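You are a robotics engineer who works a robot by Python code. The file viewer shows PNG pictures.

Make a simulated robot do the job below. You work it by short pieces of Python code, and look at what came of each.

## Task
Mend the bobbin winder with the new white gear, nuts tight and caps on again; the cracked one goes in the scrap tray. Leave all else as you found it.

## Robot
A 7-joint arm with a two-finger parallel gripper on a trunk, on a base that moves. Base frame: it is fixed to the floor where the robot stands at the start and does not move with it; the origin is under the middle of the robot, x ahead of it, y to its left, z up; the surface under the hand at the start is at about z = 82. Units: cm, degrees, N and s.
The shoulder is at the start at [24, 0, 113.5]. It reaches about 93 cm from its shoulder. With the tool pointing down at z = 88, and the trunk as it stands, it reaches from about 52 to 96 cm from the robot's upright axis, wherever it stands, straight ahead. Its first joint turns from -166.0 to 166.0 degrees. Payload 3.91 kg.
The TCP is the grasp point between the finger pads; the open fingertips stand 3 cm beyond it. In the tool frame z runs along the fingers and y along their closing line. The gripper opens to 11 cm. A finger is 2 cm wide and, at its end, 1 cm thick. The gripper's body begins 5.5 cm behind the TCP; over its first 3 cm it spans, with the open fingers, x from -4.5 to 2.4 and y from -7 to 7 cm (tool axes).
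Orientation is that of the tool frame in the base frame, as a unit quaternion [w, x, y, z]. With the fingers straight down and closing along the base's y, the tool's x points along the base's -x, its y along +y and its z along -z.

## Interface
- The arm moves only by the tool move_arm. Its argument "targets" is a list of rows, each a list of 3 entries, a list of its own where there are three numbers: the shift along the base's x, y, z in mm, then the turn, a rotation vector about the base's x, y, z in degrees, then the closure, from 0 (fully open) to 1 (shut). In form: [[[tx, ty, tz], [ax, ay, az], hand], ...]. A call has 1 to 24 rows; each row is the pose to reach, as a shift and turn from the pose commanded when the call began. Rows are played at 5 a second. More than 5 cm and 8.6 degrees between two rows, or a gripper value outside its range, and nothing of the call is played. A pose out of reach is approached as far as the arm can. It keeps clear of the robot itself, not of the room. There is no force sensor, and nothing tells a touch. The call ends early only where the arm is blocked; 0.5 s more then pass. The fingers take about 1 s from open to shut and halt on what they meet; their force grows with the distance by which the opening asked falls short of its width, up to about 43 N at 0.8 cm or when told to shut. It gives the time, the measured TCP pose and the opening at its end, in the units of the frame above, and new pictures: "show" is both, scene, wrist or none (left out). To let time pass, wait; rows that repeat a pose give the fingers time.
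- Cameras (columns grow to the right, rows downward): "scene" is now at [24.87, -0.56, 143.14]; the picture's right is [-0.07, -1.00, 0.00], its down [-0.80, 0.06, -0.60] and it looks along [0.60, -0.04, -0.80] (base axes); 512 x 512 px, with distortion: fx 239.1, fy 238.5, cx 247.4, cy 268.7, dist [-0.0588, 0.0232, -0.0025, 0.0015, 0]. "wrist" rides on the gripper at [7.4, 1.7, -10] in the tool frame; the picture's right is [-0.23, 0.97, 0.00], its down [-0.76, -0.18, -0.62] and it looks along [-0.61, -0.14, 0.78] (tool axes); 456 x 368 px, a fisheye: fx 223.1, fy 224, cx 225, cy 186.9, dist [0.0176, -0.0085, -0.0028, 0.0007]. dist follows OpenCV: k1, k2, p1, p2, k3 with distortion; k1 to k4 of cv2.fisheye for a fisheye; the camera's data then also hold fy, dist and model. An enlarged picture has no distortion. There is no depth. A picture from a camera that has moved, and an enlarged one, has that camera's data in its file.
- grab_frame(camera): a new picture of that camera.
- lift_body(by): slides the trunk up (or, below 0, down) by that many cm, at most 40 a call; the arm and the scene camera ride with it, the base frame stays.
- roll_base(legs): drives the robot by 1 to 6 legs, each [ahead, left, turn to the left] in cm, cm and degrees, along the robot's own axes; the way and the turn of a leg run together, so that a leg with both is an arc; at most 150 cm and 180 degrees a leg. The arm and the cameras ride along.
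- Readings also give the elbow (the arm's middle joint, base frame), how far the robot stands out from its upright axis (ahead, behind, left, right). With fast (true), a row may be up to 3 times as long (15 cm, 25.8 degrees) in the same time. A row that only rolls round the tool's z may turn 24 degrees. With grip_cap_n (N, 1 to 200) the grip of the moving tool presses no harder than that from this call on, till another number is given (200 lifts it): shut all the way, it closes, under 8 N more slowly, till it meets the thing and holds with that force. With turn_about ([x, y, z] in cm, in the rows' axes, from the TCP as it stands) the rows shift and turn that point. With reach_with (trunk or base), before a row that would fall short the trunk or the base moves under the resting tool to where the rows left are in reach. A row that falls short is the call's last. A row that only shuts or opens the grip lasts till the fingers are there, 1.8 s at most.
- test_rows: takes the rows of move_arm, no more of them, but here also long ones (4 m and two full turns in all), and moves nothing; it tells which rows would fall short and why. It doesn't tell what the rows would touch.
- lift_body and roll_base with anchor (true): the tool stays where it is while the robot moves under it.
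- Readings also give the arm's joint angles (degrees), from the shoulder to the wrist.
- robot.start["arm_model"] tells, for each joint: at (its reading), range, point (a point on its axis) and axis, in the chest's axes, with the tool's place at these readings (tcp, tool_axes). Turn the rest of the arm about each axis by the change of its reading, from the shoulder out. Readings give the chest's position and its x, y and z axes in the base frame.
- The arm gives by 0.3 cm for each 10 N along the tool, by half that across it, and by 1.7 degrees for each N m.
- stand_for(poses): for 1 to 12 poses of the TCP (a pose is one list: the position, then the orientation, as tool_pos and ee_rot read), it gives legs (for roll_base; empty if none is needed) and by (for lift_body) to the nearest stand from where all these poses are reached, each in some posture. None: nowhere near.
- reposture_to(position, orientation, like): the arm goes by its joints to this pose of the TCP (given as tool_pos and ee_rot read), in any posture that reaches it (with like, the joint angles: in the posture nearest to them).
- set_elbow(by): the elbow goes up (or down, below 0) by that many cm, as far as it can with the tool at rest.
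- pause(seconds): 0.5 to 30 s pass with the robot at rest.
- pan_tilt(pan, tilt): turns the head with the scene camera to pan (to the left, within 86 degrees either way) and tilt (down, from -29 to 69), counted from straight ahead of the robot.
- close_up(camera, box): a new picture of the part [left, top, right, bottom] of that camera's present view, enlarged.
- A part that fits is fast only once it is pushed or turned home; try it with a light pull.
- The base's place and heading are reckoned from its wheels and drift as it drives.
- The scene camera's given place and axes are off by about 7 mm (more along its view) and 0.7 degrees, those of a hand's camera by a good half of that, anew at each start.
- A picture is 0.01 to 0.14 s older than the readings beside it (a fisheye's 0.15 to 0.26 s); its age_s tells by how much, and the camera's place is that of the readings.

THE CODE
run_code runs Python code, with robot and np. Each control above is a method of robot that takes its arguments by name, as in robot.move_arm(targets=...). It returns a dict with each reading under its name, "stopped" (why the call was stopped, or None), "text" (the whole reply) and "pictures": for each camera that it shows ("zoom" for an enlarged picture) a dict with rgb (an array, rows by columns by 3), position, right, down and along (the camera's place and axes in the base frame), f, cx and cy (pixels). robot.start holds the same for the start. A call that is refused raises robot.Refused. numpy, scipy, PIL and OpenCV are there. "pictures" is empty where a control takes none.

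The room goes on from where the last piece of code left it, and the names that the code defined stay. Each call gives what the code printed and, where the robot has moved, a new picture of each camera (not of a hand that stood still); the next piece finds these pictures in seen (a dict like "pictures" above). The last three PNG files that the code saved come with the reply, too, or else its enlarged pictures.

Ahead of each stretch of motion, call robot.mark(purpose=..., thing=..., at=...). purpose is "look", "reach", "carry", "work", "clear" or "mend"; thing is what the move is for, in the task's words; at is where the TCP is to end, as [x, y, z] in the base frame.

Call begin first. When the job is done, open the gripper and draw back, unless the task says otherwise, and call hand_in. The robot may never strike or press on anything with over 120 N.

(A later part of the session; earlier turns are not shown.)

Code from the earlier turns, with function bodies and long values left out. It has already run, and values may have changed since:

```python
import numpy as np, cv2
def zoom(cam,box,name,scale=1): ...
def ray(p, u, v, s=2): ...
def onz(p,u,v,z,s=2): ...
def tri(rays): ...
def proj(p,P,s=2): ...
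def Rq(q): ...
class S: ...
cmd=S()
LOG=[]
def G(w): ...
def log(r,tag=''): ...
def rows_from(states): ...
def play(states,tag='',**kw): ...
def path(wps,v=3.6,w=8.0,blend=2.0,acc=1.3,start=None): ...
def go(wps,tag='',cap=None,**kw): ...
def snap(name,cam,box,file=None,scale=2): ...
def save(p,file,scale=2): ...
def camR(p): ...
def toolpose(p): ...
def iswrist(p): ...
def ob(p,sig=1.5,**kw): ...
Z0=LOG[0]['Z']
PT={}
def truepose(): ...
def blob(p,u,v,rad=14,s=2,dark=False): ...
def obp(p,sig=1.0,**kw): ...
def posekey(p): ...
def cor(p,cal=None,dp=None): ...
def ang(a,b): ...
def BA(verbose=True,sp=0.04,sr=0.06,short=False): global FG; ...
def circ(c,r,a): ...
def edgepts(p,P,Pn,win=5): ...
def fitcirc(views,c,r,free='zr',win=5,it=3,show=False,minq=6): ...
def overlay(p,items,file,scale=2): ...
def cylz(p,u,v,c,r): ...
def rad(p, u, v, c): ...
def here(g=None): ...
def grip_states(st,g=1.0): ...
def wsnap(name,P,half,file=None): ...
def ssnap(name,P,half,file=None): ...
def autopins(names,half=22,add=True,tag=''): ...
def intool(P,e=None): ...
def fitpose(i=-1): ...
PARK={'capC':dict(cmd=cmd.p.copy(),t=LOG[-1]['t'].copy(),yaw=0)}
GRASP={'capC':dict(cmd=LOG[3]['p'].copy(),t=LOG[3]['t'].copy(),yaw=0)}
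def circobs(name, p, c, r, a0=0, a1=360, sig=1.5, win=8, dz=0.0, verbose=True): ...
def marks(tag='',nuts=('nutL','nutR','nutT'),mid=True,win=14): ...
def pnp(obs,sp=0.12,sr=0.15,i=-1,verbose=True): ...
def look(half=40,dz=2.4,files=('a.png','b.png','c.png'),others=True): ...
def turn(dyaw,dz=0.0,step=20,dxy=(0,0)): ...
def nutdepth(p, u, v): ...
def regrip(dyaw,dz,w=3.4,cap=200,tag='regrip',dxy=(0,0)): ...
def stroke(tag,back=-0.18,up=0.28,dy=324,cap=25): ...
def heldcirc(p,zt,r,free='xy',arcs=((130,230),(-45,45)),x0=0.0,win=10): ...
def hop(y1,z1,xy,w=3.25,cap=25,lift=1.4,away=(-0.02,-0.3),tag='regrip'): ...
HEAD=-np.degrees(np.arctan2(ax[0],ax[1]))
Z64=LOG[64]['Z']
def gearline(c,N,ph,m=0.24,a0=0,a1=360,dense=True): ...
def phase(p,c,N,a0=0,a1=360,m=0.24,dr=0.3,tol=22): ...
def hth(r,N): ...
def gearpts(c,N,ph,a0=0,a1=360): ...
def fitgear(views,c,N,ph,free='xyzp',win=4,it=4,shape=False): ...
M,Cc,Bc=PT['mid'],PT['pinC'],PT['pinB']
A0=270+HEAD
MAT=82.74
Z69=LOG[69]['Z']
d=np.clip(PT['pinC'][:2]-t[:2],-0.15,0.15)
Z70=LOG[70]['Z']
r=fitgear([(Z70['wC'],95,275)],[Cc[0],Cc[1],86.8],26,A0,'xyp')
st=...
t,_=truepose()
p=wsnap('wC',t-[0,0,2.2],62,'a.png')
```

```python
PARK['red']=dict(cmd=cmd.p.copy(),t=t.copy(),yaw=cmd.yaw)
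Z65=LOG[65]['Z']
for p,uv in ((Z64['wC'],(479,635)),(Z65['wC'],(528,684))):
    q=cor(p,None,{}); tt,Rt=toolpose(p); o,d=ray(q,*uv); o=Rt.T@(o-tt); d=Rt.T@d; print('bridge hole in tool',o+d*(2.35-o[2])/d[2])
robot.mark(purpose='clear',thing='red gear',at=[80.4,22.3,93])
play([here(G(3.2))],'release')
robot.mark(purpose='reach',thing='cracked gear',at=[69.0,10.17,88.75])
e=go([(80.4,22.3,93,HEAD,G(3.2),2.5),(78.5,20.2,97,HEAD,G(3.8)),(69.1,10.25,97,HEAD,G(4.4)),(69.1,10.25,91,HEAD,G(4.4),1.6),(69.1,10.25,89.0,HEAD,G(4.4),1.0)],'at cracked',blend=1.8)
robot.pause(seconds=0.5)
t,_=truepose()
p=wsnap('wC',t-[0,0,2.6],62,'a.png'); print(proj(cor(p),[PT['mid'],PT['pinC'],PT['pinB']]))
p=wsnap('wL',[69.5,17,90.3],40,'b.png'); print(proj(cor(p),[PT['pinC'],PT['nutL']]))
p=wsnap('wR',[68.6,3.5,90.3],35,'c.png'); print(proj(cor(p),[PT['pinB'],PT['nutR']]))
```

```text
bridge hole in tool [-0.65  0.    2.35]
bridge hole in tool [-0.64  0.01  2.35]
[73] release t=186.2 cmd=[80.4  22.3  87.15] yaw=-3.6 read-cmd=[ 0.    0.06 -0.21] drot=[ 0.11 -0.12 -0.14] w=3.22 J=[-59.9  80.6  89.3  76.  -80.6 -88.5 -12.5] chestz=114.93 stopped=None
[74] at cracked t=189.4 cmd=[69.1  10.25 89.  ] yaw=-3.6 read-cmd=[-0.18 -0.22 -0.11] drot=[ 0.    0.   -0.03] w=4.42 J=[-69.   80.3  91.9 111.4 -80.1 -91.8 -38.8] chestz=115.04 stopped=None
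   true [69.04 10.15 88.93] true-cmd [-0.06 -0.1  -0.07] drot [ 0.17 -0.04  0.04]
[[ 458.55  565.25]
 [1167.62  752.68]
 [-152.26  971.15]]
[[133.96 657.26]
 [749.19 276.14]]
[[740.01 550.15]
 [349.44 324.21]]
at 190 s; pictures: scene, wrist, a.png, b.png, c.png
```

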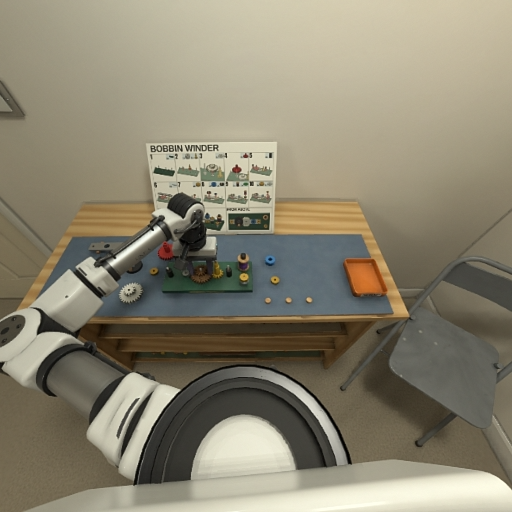

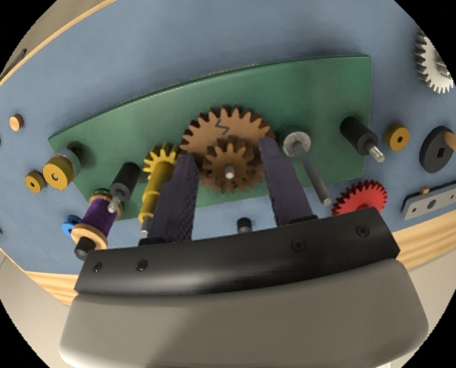

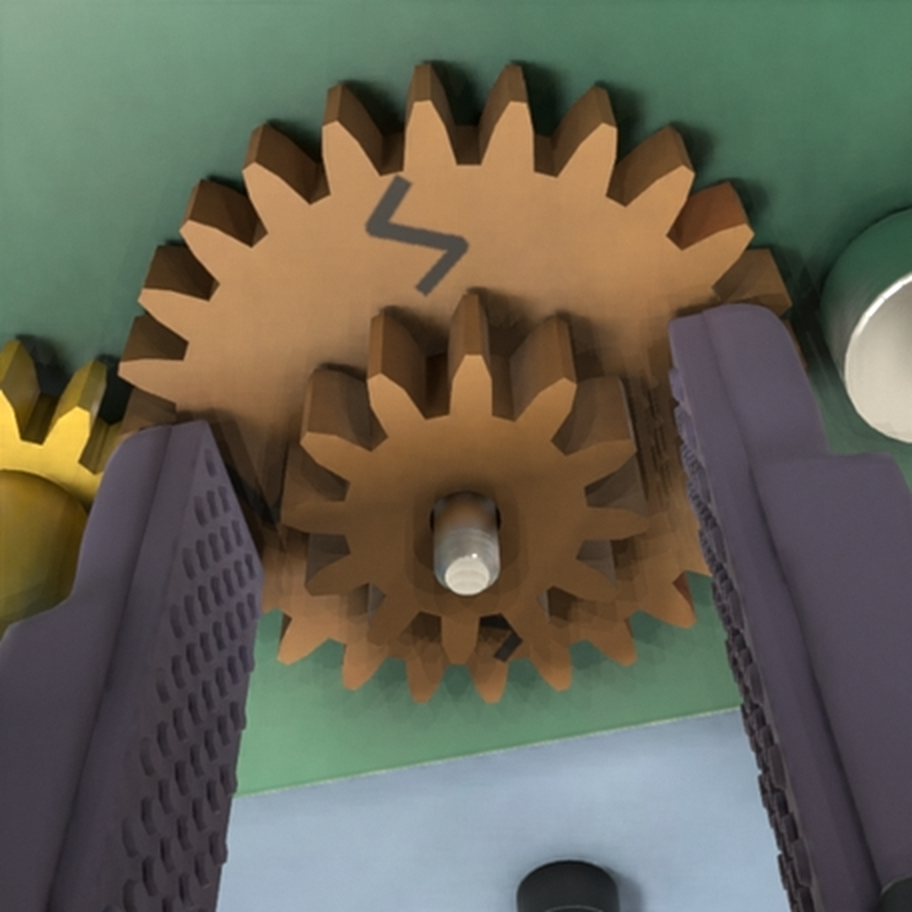

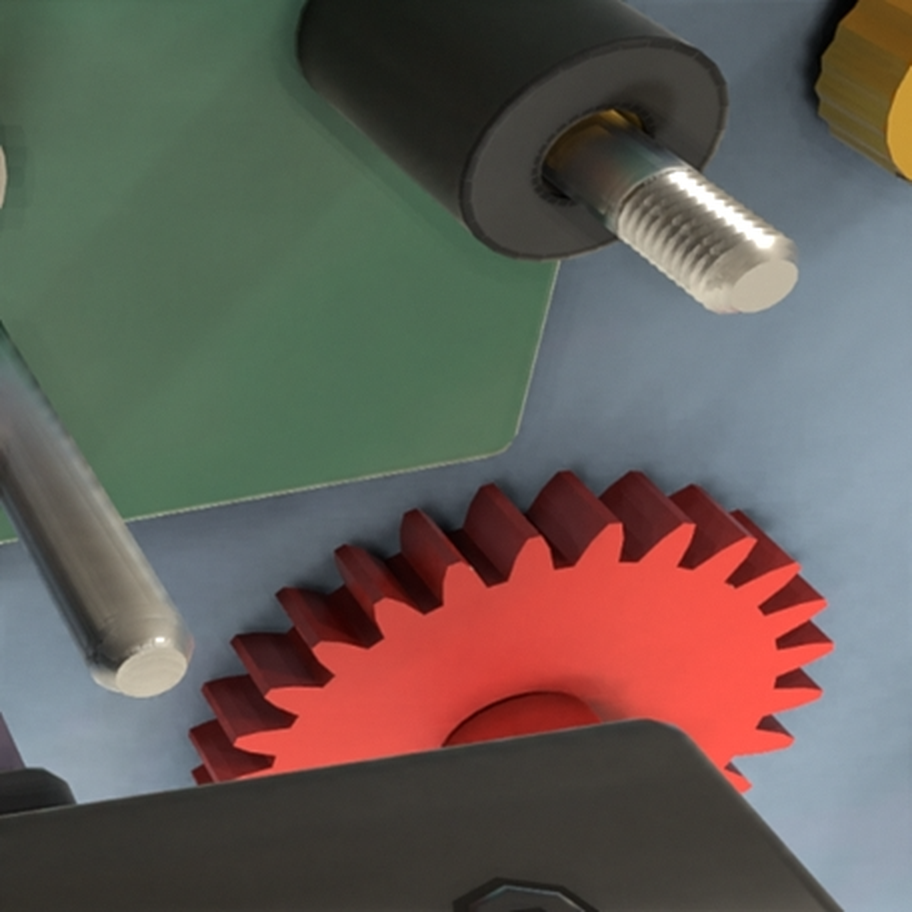

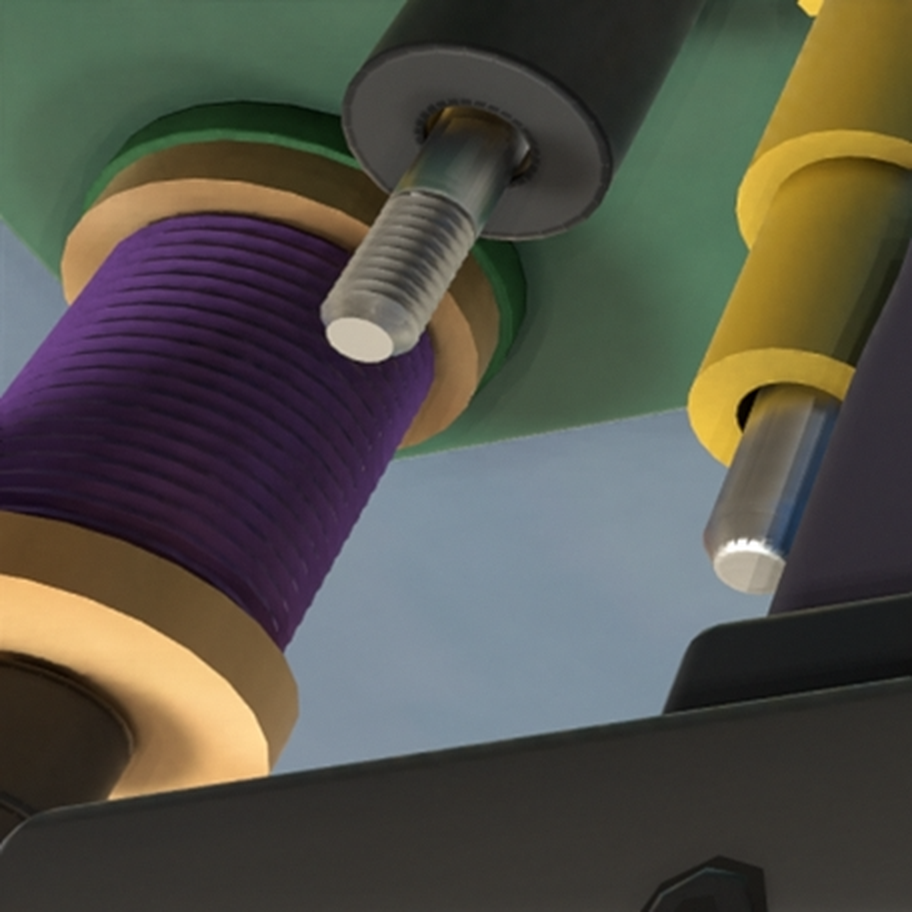

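```python
Z74=LOG[74]['Z']
t=pnp([(PT['mid'],Z74['wC'],467,577,1.5),(PT['pinC'],Z74['wL'],152,672,2),(PT['nutL'],Z74['wL'],765,286,2),(PT['pinB'],Z74['wR'],750,571,2),(PT['nutR'],Z74['wR'],359,339,2)])
d=np.r_[np.clip(PT['mid'][:2]-t[:2],-0.15,0.15),np.clip(88.74-t[2],-0.25,0.1)]; print(d)
st=[(cmd.p[0]+d[0],cmd.p[1]+d[1],cmd.p[2]+d[2],cmd.yaw,G(4.0))]
play(grip_states(st),'grip cracked',grip_cap_n=22)
robot.pause(seconds=0.5)
t,_=truepose()
p=wsnap('wC',t-[0,0,2.6],62,'a.png'); print(proj(cor(p),[PT['mid']]))
p=wsnap('wL',[69.5,17,90.3],40,'b.png'); print(proj(cor(p),[PT['pinC'],PT['nutL']]))
p=wsnap('wR',[68.6,3.5,90.3],35,'c.png'); print(proj(cor(p),[PT['pinB'],PT['nutR']]))
```

```text
pnp [ 0.03  0.07 -0.06 -0.05 -0.06 -0.08] res [-0.07 -1.16 -0.74  0.05  0.54  0.67  0.7  -0.5  -0.55  0.92]
   fit -1 [68.97 10.09 88.84] fit-cmd [-0.13 -0.16 -0.16] drot [ 0.2   0.03 -0.03]
[ 0.04  0.09 -0.1 ]
[75] grip cracked t=191.1 cmd=[69.14 10.34 88.9 ] yaw=-3.6 read-cmd=[-0.11 -0.06  0.02] drot=[-0.   -0.11 -0.03] w=3.3 J=[-69.   80.2  91.9 111.1 -80.1 -91.8 -38.5] chestz=115.04 stopped=None
   true [69.11 10.28 88.81] true-cmd [-0.03 -0.06 -0.09] drot [ 0.18 -0.04 -0.02]
[[441.7  569.98]]
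[[128.39 660.89]
 [756.64 271.16]]
[[735.44 549.62]
 [354.18 323.13]]
at 192 s; pictures: scene, wrist, a.png, b.png, c.png
```

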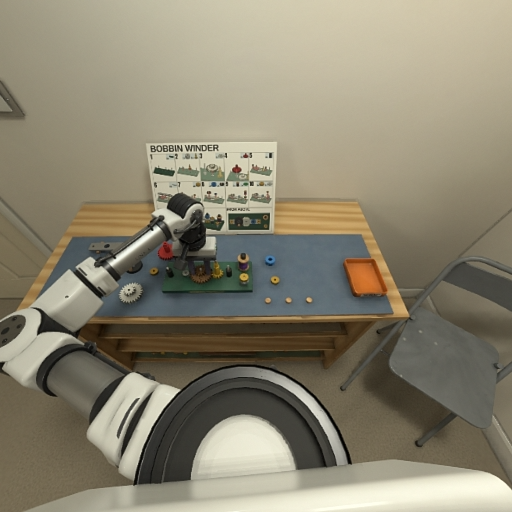

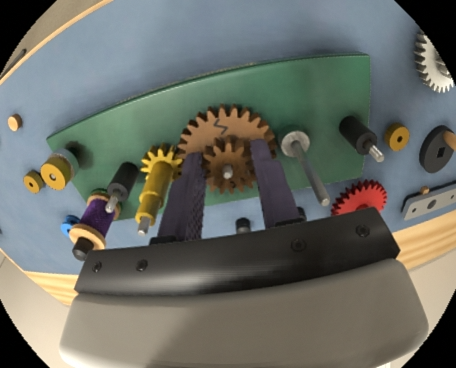

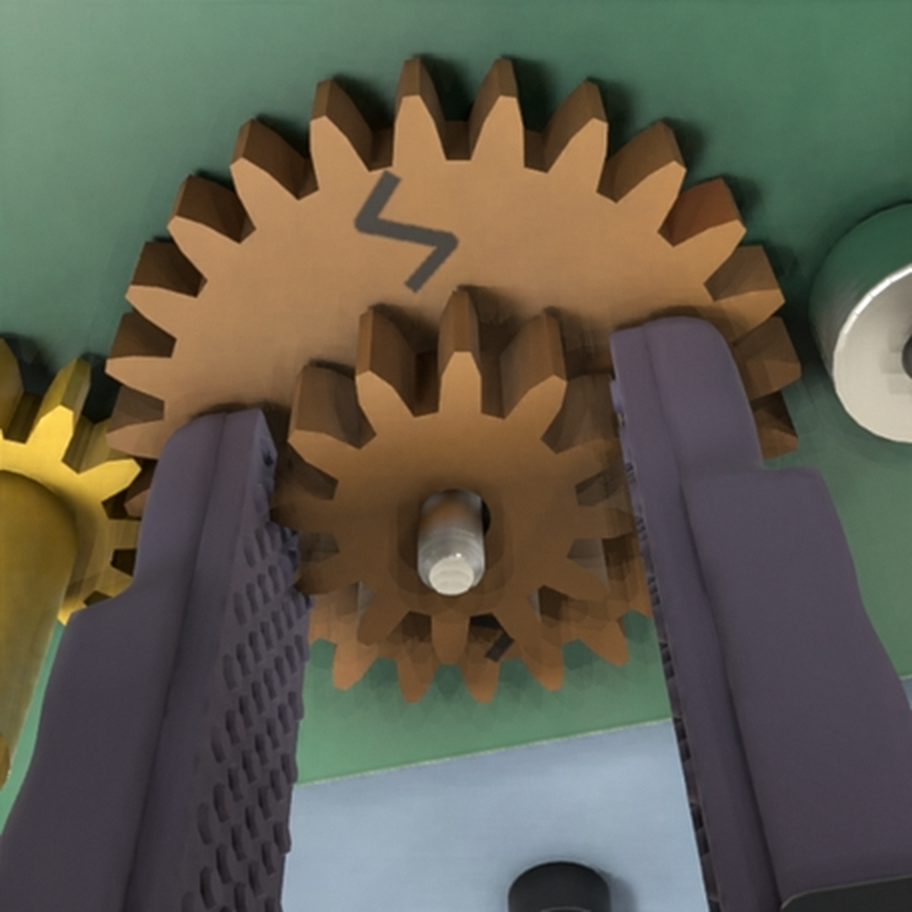

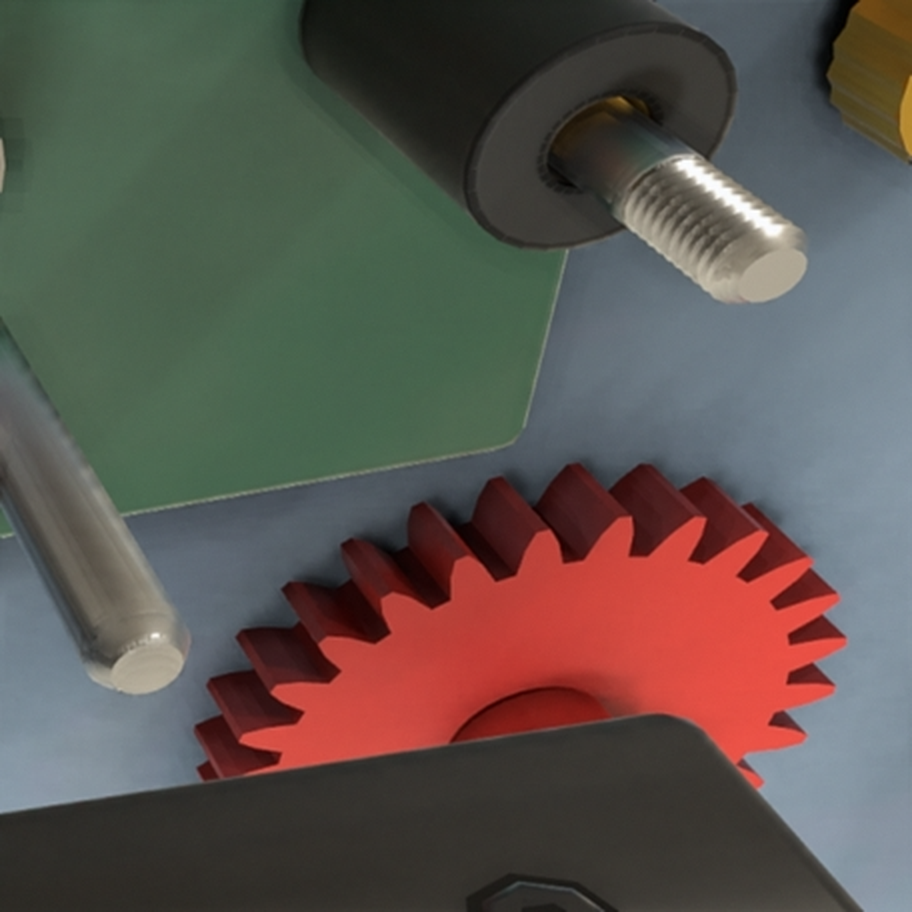

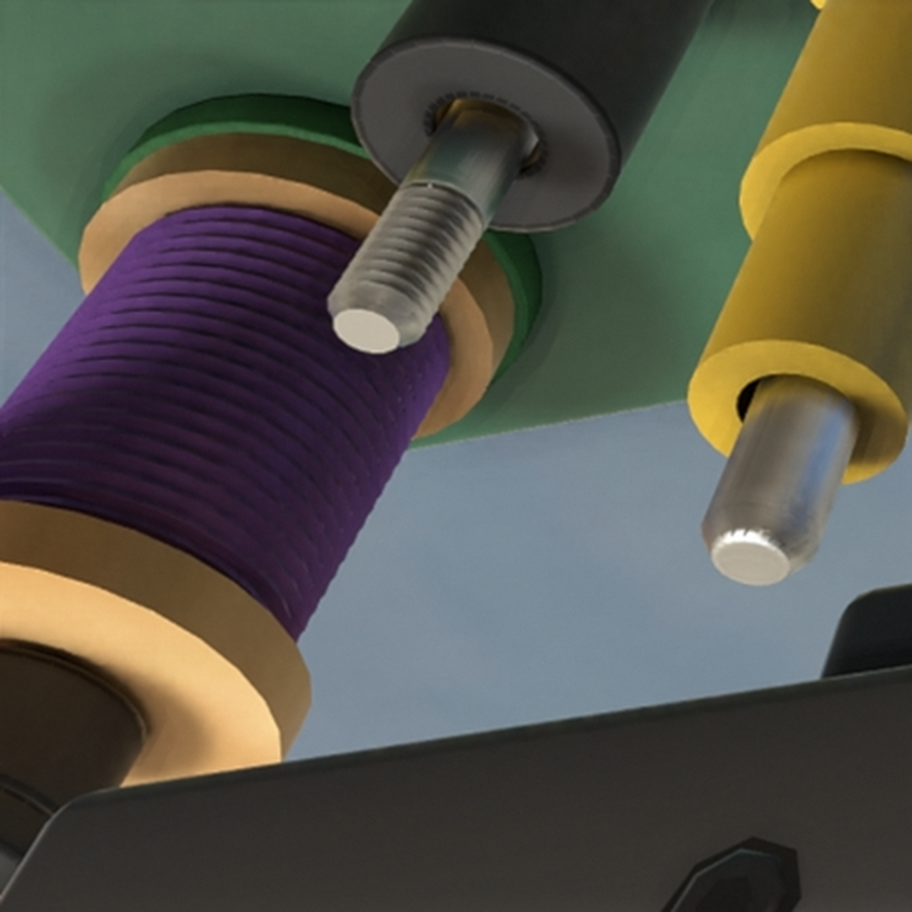

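```python
Z75=LOG[75]['Z']
t=pnp([(PT['mid'],Z75['wC'],451,577,1.5),(PT['pinC'],Z75['wL'],147,669,2),(PT['nutL'],Z75['wL'],774,275,2),(PT['pinB'],Z75['wR'],750,562,2),(PT['nutR'],Z75['wR'],367,331,2)])
r=fitgear([(Z75['wC'],100,270)],[M[0],M[1],85.62],26,A0,'xyp'); print(r,intool(r[0][:3]),intool(PT['mid']))
GRASP['old']=dict(cmd=cmd.p.copy(),t=t.copy(),yaw=cmd.yaw,intool=intool(r[0][:3]))
T=cor(Z0['s_tray'])
b=onz(T,530,782,MAT); print('near wall foot',b)
for zr in (84.5,85,85.5): print(zr,[onz(T,u,v,zr)[:2] for u,v in ((160,229),(603,227),(822,722),(330,727),(575,724))])
robot.mark(purpose='carry',thing='cracked gear',at=[66.5,-39,87.3])
e=go([(69.12,10.30,89.2,HEAD,1,0.3),(69.12,10.28,92.6,HEAD,1,0.6),(69.12,10.26,97.2,HEAD,1,1.3)],'lift cracked',blend=0.2)
robot.pause(seconds=0.5)
t,_=truepose()
p=wsnap('wC',t-[0,0,2.6],62,'a.png'); ssnap('sC',[69.0,9,88],26,'b.png')
```

```text
pnp [ 0.    0.03 -0.08 -0.04 -0.07 -0.05] res [ 0.32 -1.04 -0.46 -0.04  0.23  0.66  0.19 -0.47 -0.33  0.91]
   fit -1 [69.07 10.21 88.75] fit-cmd [-0.08 -0.13 -0.15] drot [ 0.19 -0.01 -0.1 ]
(array([ 69.  ,  10.23,  85.62, 266.28]), 137, 0.25) [0.07 0.   3.13] [ 0.05 -0.03  0.87]
near wall foot [ 58.43 -39.58  82.74]
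84.5 [array([ 72.17, -35.76]), array([ 71.48, -45.79]), array([ 58.39, -44.9 ]), array([ 59.02, -34.89]), array([ 58.72, -39.87])]
85 [array([ 71.77, -35.45]), array([ 71.09, -45.4 ]), array([ 58.11, -44.51]), array([ 58.74, -34.59]), array([ 58.43, -39.53])]
85.5 [array([ 71.37, -35.15]), array([ 70.69, -45.  ]), array([ 57.82, -44.13]), array([ 58.45, -34.29]), array([ 58.15, -39.19])]
[76] lift cracked t=194.3 cmd=[69.12 10.26 97.2 ] yaw=-3.6 read-cmd=[-0.22  0.08 -0.12] drot=[ 0.    0.   -0.03] w=3.28 J=[-68.5  86.1  83.7 112.  -88.6 -97.3 -39.5] chestz=115.24 stopped=None
   true [68.95 10.31 97.16] true-cmd [-0.17  0.05 -0.04] drot [ 0.2  -0.06 -0.05]
at 195 s; pictures: scene, wrist, a.png, b.png
```

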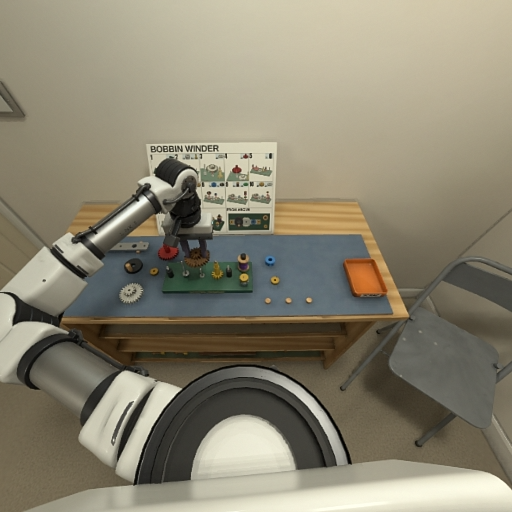

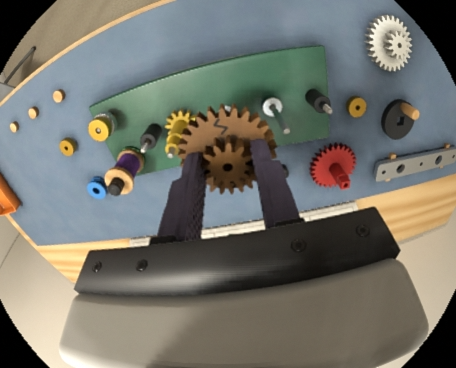

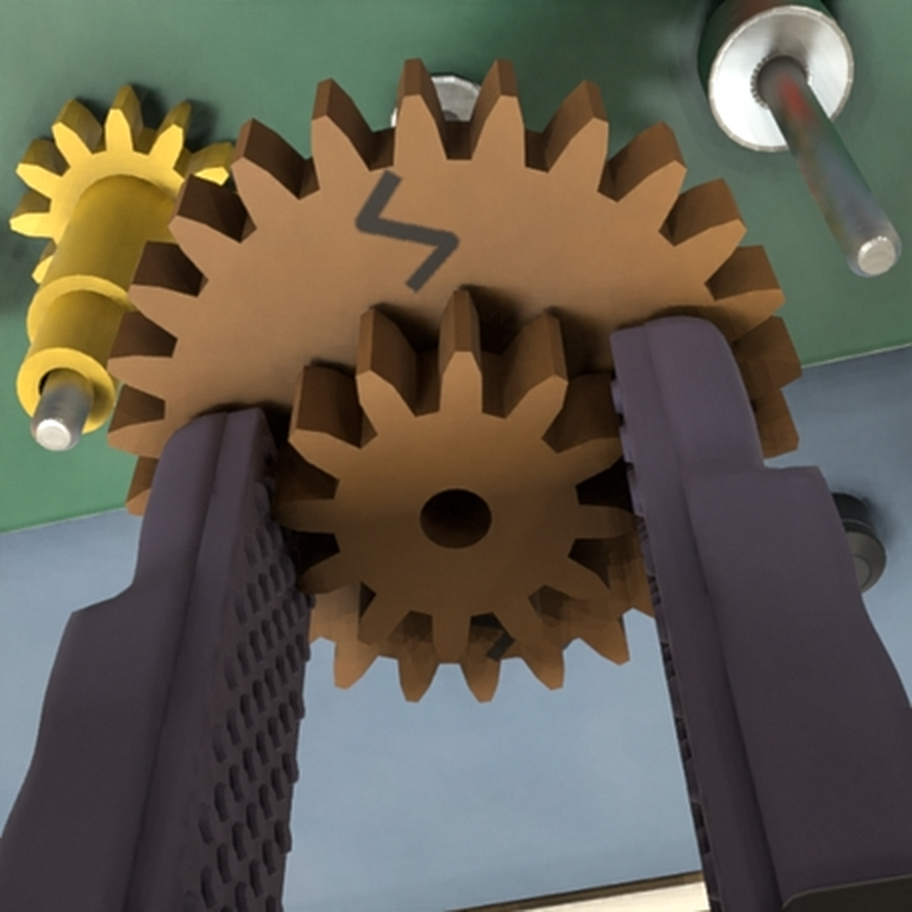

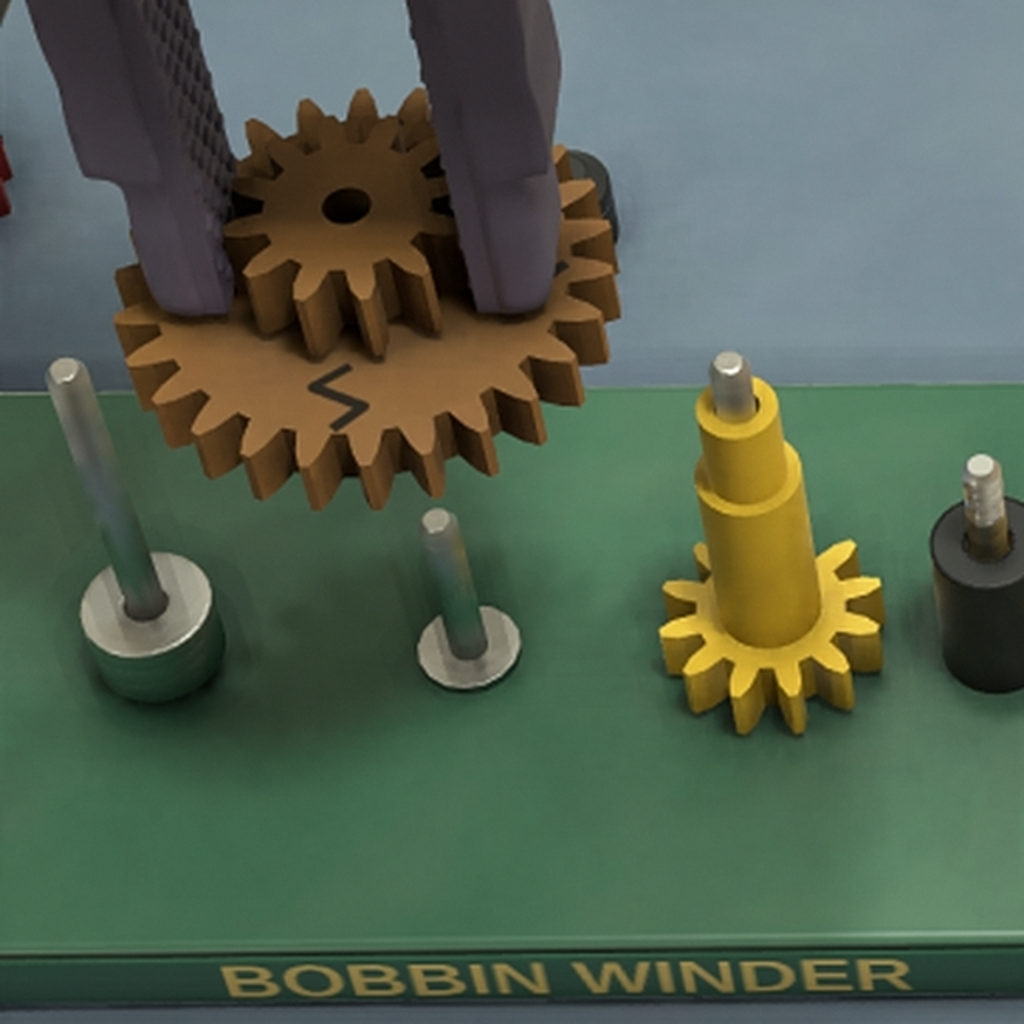

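```python
st=path([(65.1,-39.9,97.2,HEAD,1,3.4),(65.1,-39.9,90.3,HEAD,1,2)],blend=3)
print(robot.test_rows(targets=rows_from(st))['text'])
play(st,'above tray')
robot.pause(seconds=0.5)
t,_=truepose()
p=wsnap('wC',t-[0,0,4.5],95,'a.png'); ssnap('sC',[65,-40,85],36,'b.png')
```

```text
every row is in reach
[77] above tray t=199.3 cmd=[ 65.1 -39.9  90.3] yaw=-3.6 read-cmd=[-0.15 -0.07  0.24] drot=[-0.   -0.11 -0.03] w=3.28 J=[  0.9  82.5  89.2  86.6 -82.4 -90.5 -83.7] chestz=115.71 stopped=None
   true [ 64.93 -39.92  90.35] true-cmd [-0.17 -0.02  0.05] drot [ 0.2  -0.1   0.01]
at 200 s; pictures: scene, wrist, a.png, b.png
```

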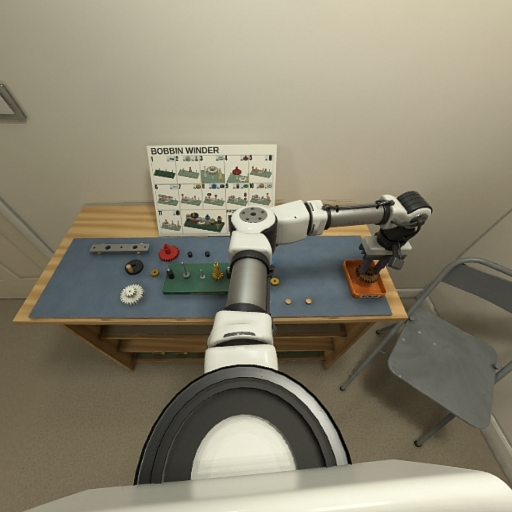

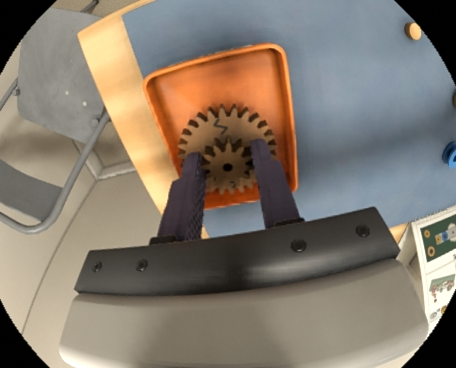

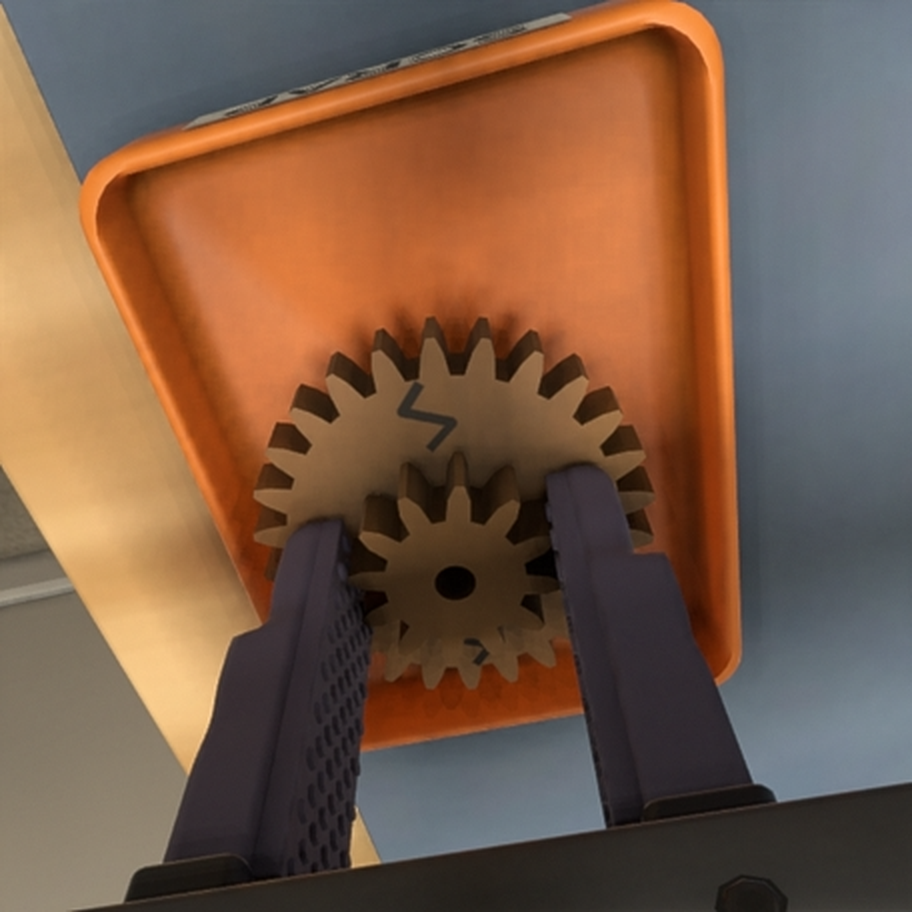

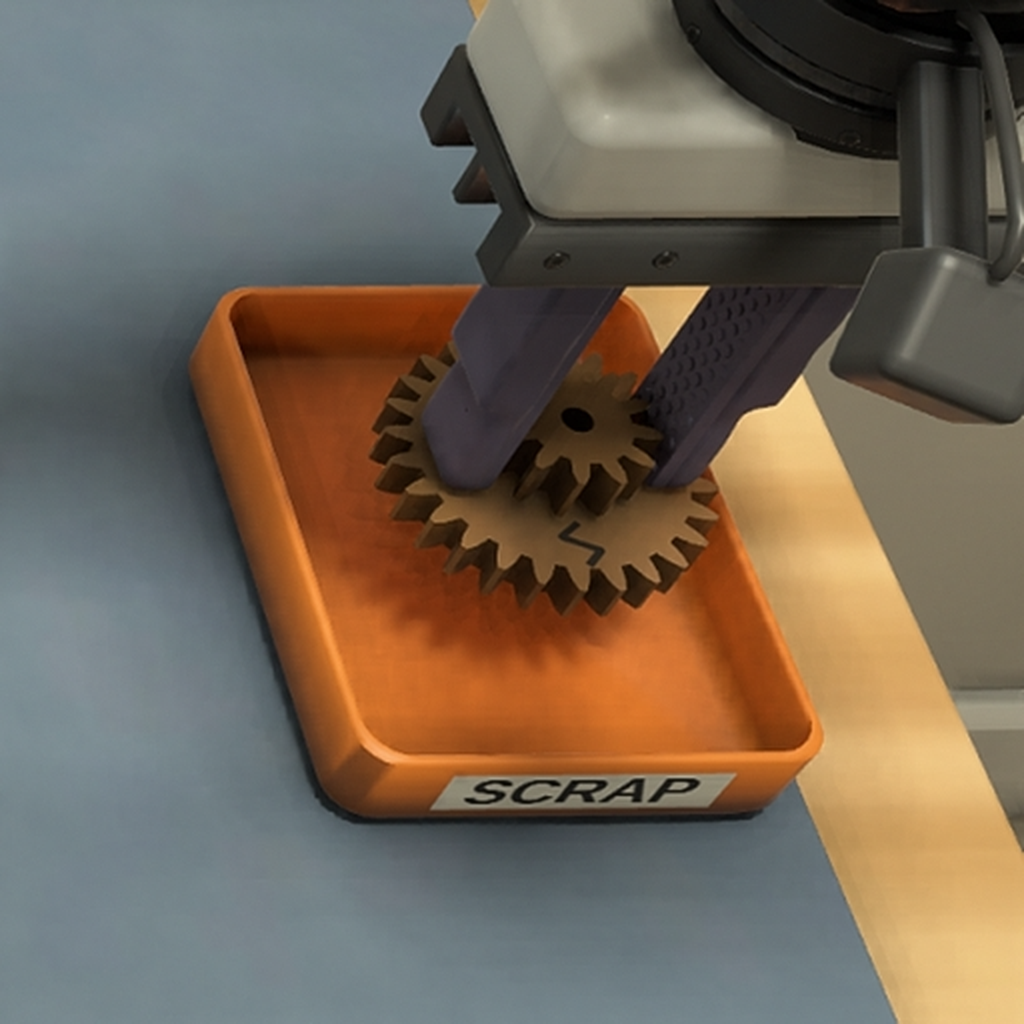

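```python
p=cor(LOG[-1]['Z']['wC'])
print([intool(onz(p,u,v,85.0)) for u,v in ((725,100),(740,630),(85,235),(245,600),(370,60),(480,730))])
e=go([(65.1,-39.92,87.8,HEAD,1,1.2),(65.1,-39.92,87.15,HEAD,1,0.4)],'gear in tray',blend=0.2)
robot.pause(seconds=0.5)
t,_=truepose()
p=wsnap('wC',t-[0,0,2.6],62,'a.png')
```

```text
[array([5.22, 5.37, 5.37]), array([-4.97,  5.35,  5.38]), array([ 5.72, -4.84,  5.33]), array([-1.67, -4.96,  5.34]), array([6.92, 0.33, 5.35]), array([-6.58, -0.84,  5.36])]
[78] gear in tray t=201.1 cmd=[ 65.1  -39.92  87.15] yaw=-3.6 read-cmd=[-0.14  0.    0.23] drot=[ 0.11 -0.12  0.09] w=3.28 J=[  1.2  79.8  90.7  85.3 -79.9 -88.6 -83. ] chestz=115.74 stopped=None
   true [ 64.98 -39.95  87.41] true-cmd [-0.12 -0.03  0.26] drot [ 0.07 -0.12 -0.05]
at 202 s; pictures: scene, wrist, a.png
```

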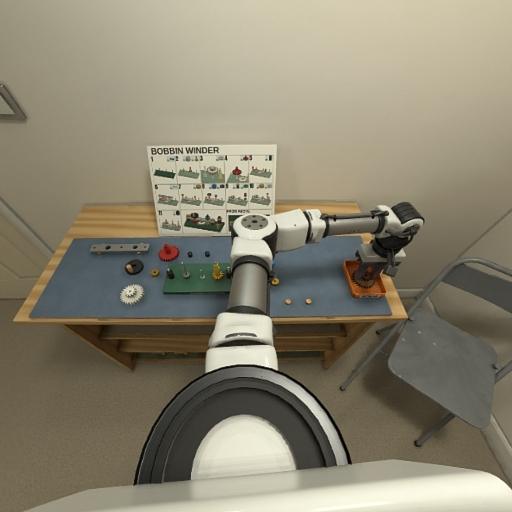

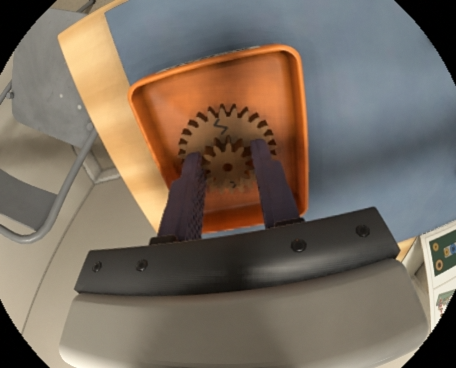

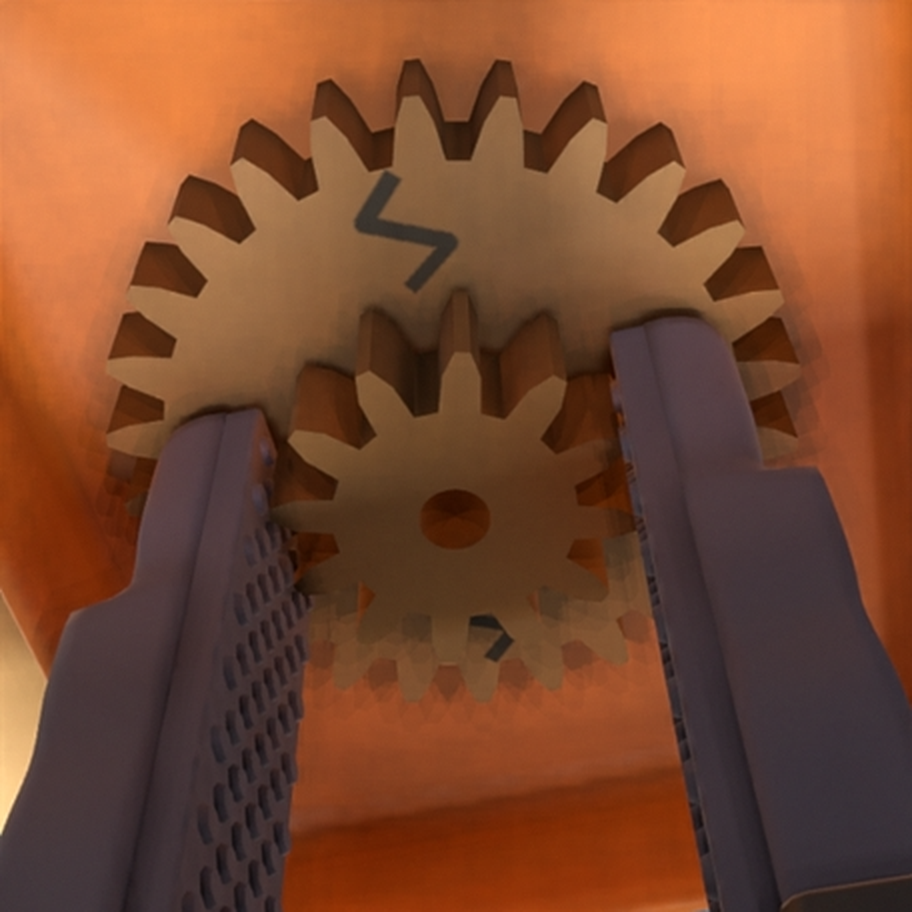

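```python
robot.mark(purpose='clear',thing='cracked gear',at=[65.1,-39.9,92])
play([here(G(4.6))],'release')
robot.mark(purpose='reach',thing='new white gear',at=[64.76,31.52,86.87])
st=path([(65.1,-39.92,90,HEAD,G(4.6),2),(65.1,-37,97,HEAD,G(4.6)),(64.9,29,97,HEAD,G(4.6),4.6),(64.88,31.58,91,HEAD,G(4.6),2.5),(64.88,31.58,87.3,HEAD,G(4.6),1.2)],blend=2.5,v=4.4)
print(len(st))
play(st,'at new gear')
robot.pause(seconds=0.5)
t,_=truepose()
p=wsnap('wC',t-[0,0,2.6],62,'a.png'); ssnap('sT',[65,-40,85],32,'b.png'); wsnap('wL',[69.5,17,90.3],40,'c.png'); print(proj(cor(LOG[-1]['Z']['wL']),[PT['pinC'],PT['nutL']]))
```

```text
[79] release t=202.3 cmd=[ 65.1  -39.92  87.15] yaw=-3.6 read-cmd=[-0.23  0.03  0.12] drot=[-0.   -0.11 -0.14] w=4.62 J=[  1.2  79.7  90.8  85.3 -79.8 -88.4 -83. ] chestz=115.71 stopped=None
24
[80] at new gear t=207.5 cmd=[64.88 31.58 87.3 ] yaw=-3.6 read-cmd=[-0.3  -0.08  0.1 ] drot=[ 0.11 -0.   -0.14] w=4.62 J=[-88.1  77.6  91.2  99.1 -77.5 -90.8  -7.4] chestz=115.95 stopped=None
   true [64.82 31.56 87.29] true-cmd [-0.06 -0.02 -0.01] drot [ 0.12 -0.1   0.08]
[[368.05 484.31]
 [792.4  250.02]]
at 208 s; pictures: scene, wrist, a.png, b.png, c.png
```

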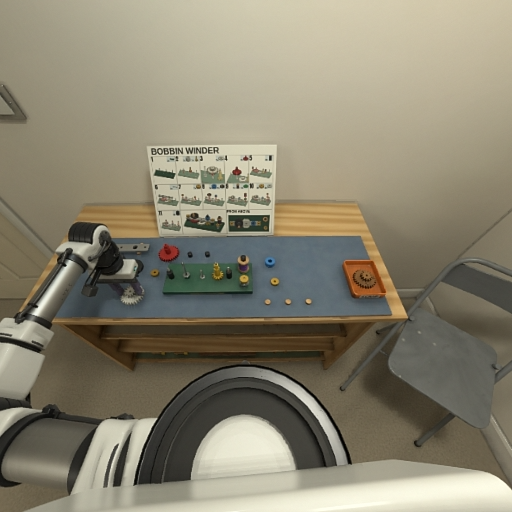

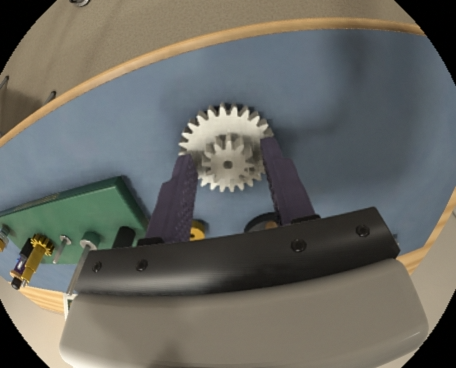

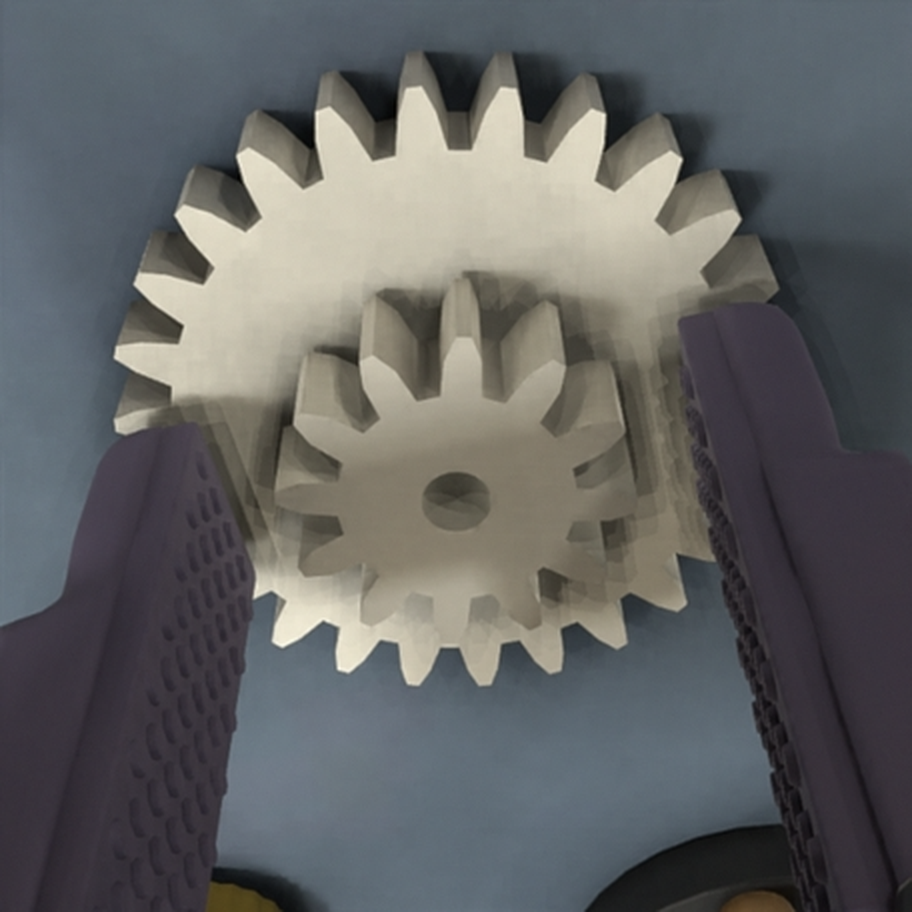

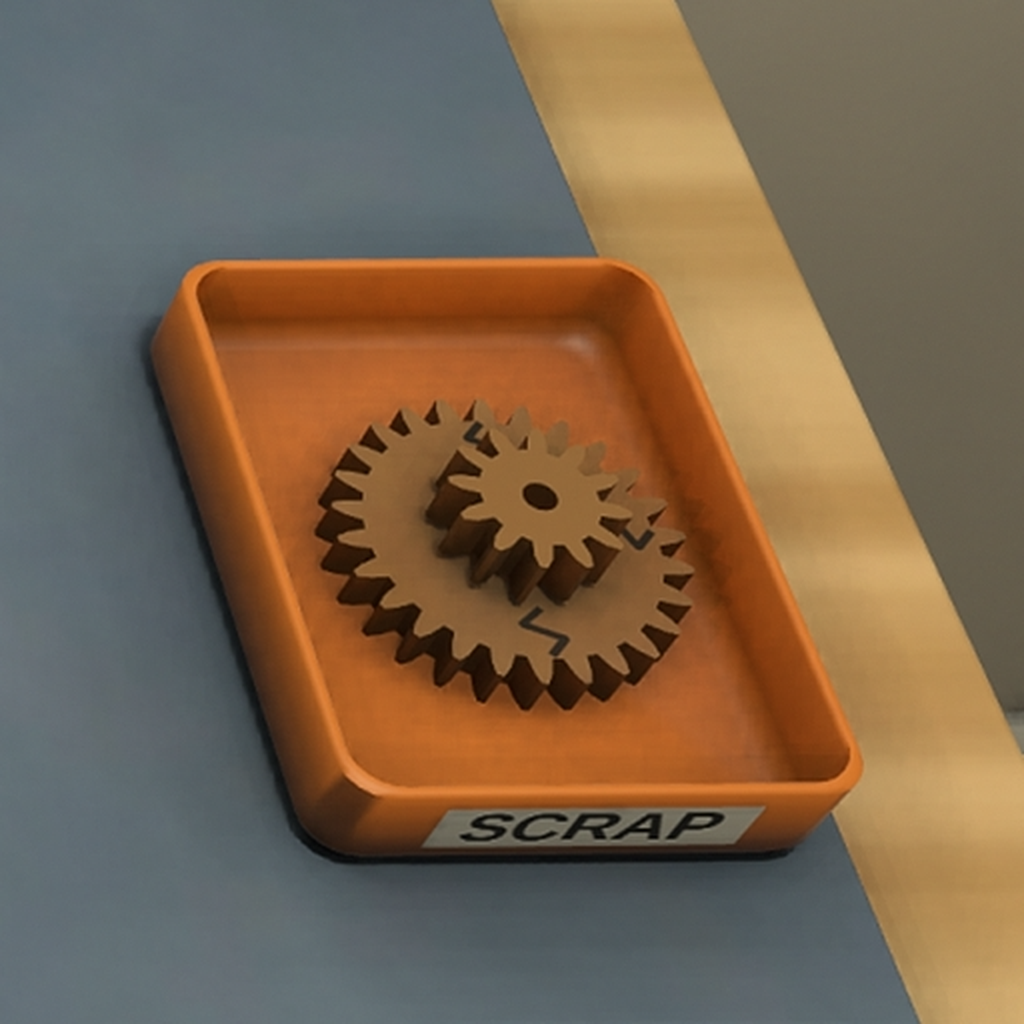

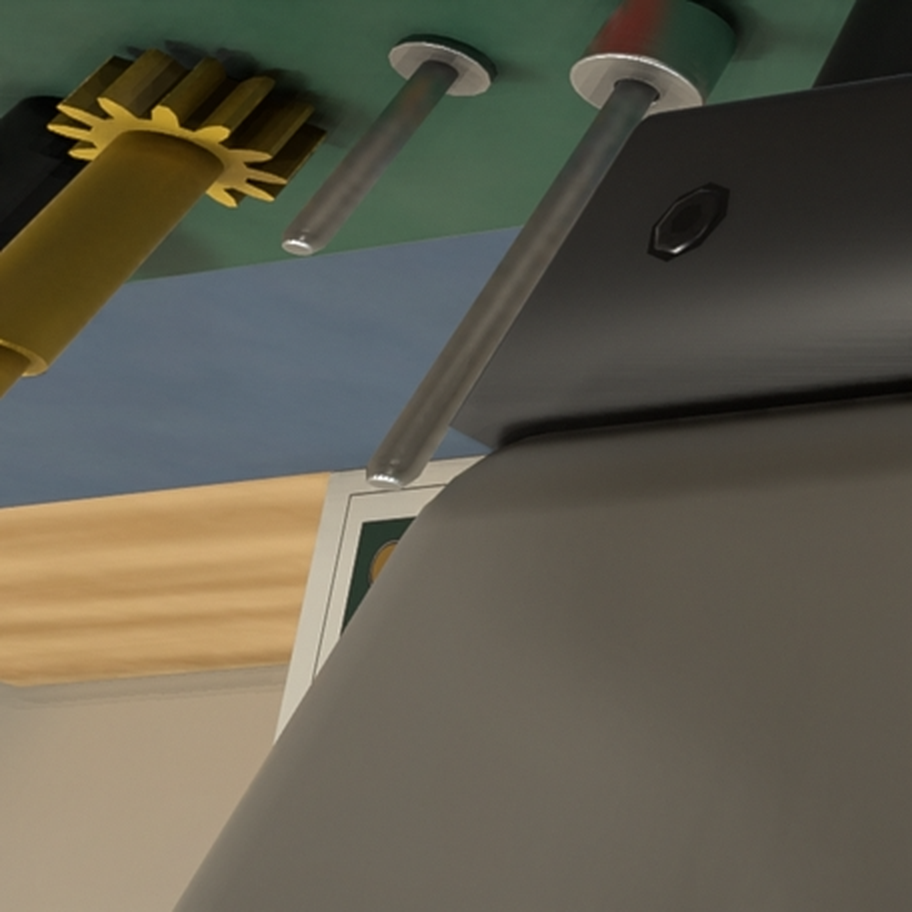

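```python
Z80=LOG[80]['Z']; g=PT['gear']
r=fitgear([(Z80['wC'],100,270),(Z80['wC'],-35,45)],[g[0],g[1],83.74],26,86.32,'xyzp',win=6); print(r,intool(r[0][:3]))
d=r[0][:3]+[0,0,3.14]-t; print(d); d=np.clip(d,-0.5,0.5)
st=[(cmd.p[0]+d[0],cmd.p[1]+d[1],cmd.p[2]+d[2],cmd.yaw,G(4.1))]
play(grip_states(st),'grip new',grip_cap_n=22)
robot.pause(seconds=0.5)
t,_=truepose()
p=wsnap('wC',t-[0,0,2.6],62,'a.png')
def heldgear(p,zt,N,ph,arcs=((100,270),(-30,40)),free='xyzp',win=6,x0=0):
    e=LOG[-1]; c=e['t']+e['R']@np.array([x0,0,zt])
    r=fitgear([(p,cmd.yaw+a,cmd.yaw+b) for a,b in arcs],c,N,ph,free,win=win)
    ty=np.degrees(np.arctan2(e['R'][1,1],e['R'][0,1]))-90
    print('   gear',r,'tool',intool(r[0][:3]),'phase-yaw',round(r[0][3]-ty,2)); return intool(r[0][:3]),r[0][3]-ty
heldgear(p,3.14,26,86.32)
```

```text
(array([64.82, 31.57, 83.75, 86.46]), 190, 0.02) [0.   0.01 3.54]
[ 0.    0.02 -0.4 ]
[81] grip new t=209.0 cmd=[64.88 31.6  86.9 ] yaw=-3.6 read-cmd=[-0.15 -0.11  0.01] drot=[ 0.11 -0.   -0.14] w=3.3 J=[-87.9  78.1  92.   98.8 -77.8 -89.9  -7.4] chestz=115.76 stopped=None
   true [64.85 31.43 86.88] true-cmd [-0.04 -0.16 -0.02] drot [ 0.14 -0.17 -0.03]
   gear (array([64.76, 31.45, 83.82, 86.35]), 188, 0.03) tool [0.1  0.   3.06] phase-yaw 90.02
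at 210 s; pictures: scene, wrist, a.png
```

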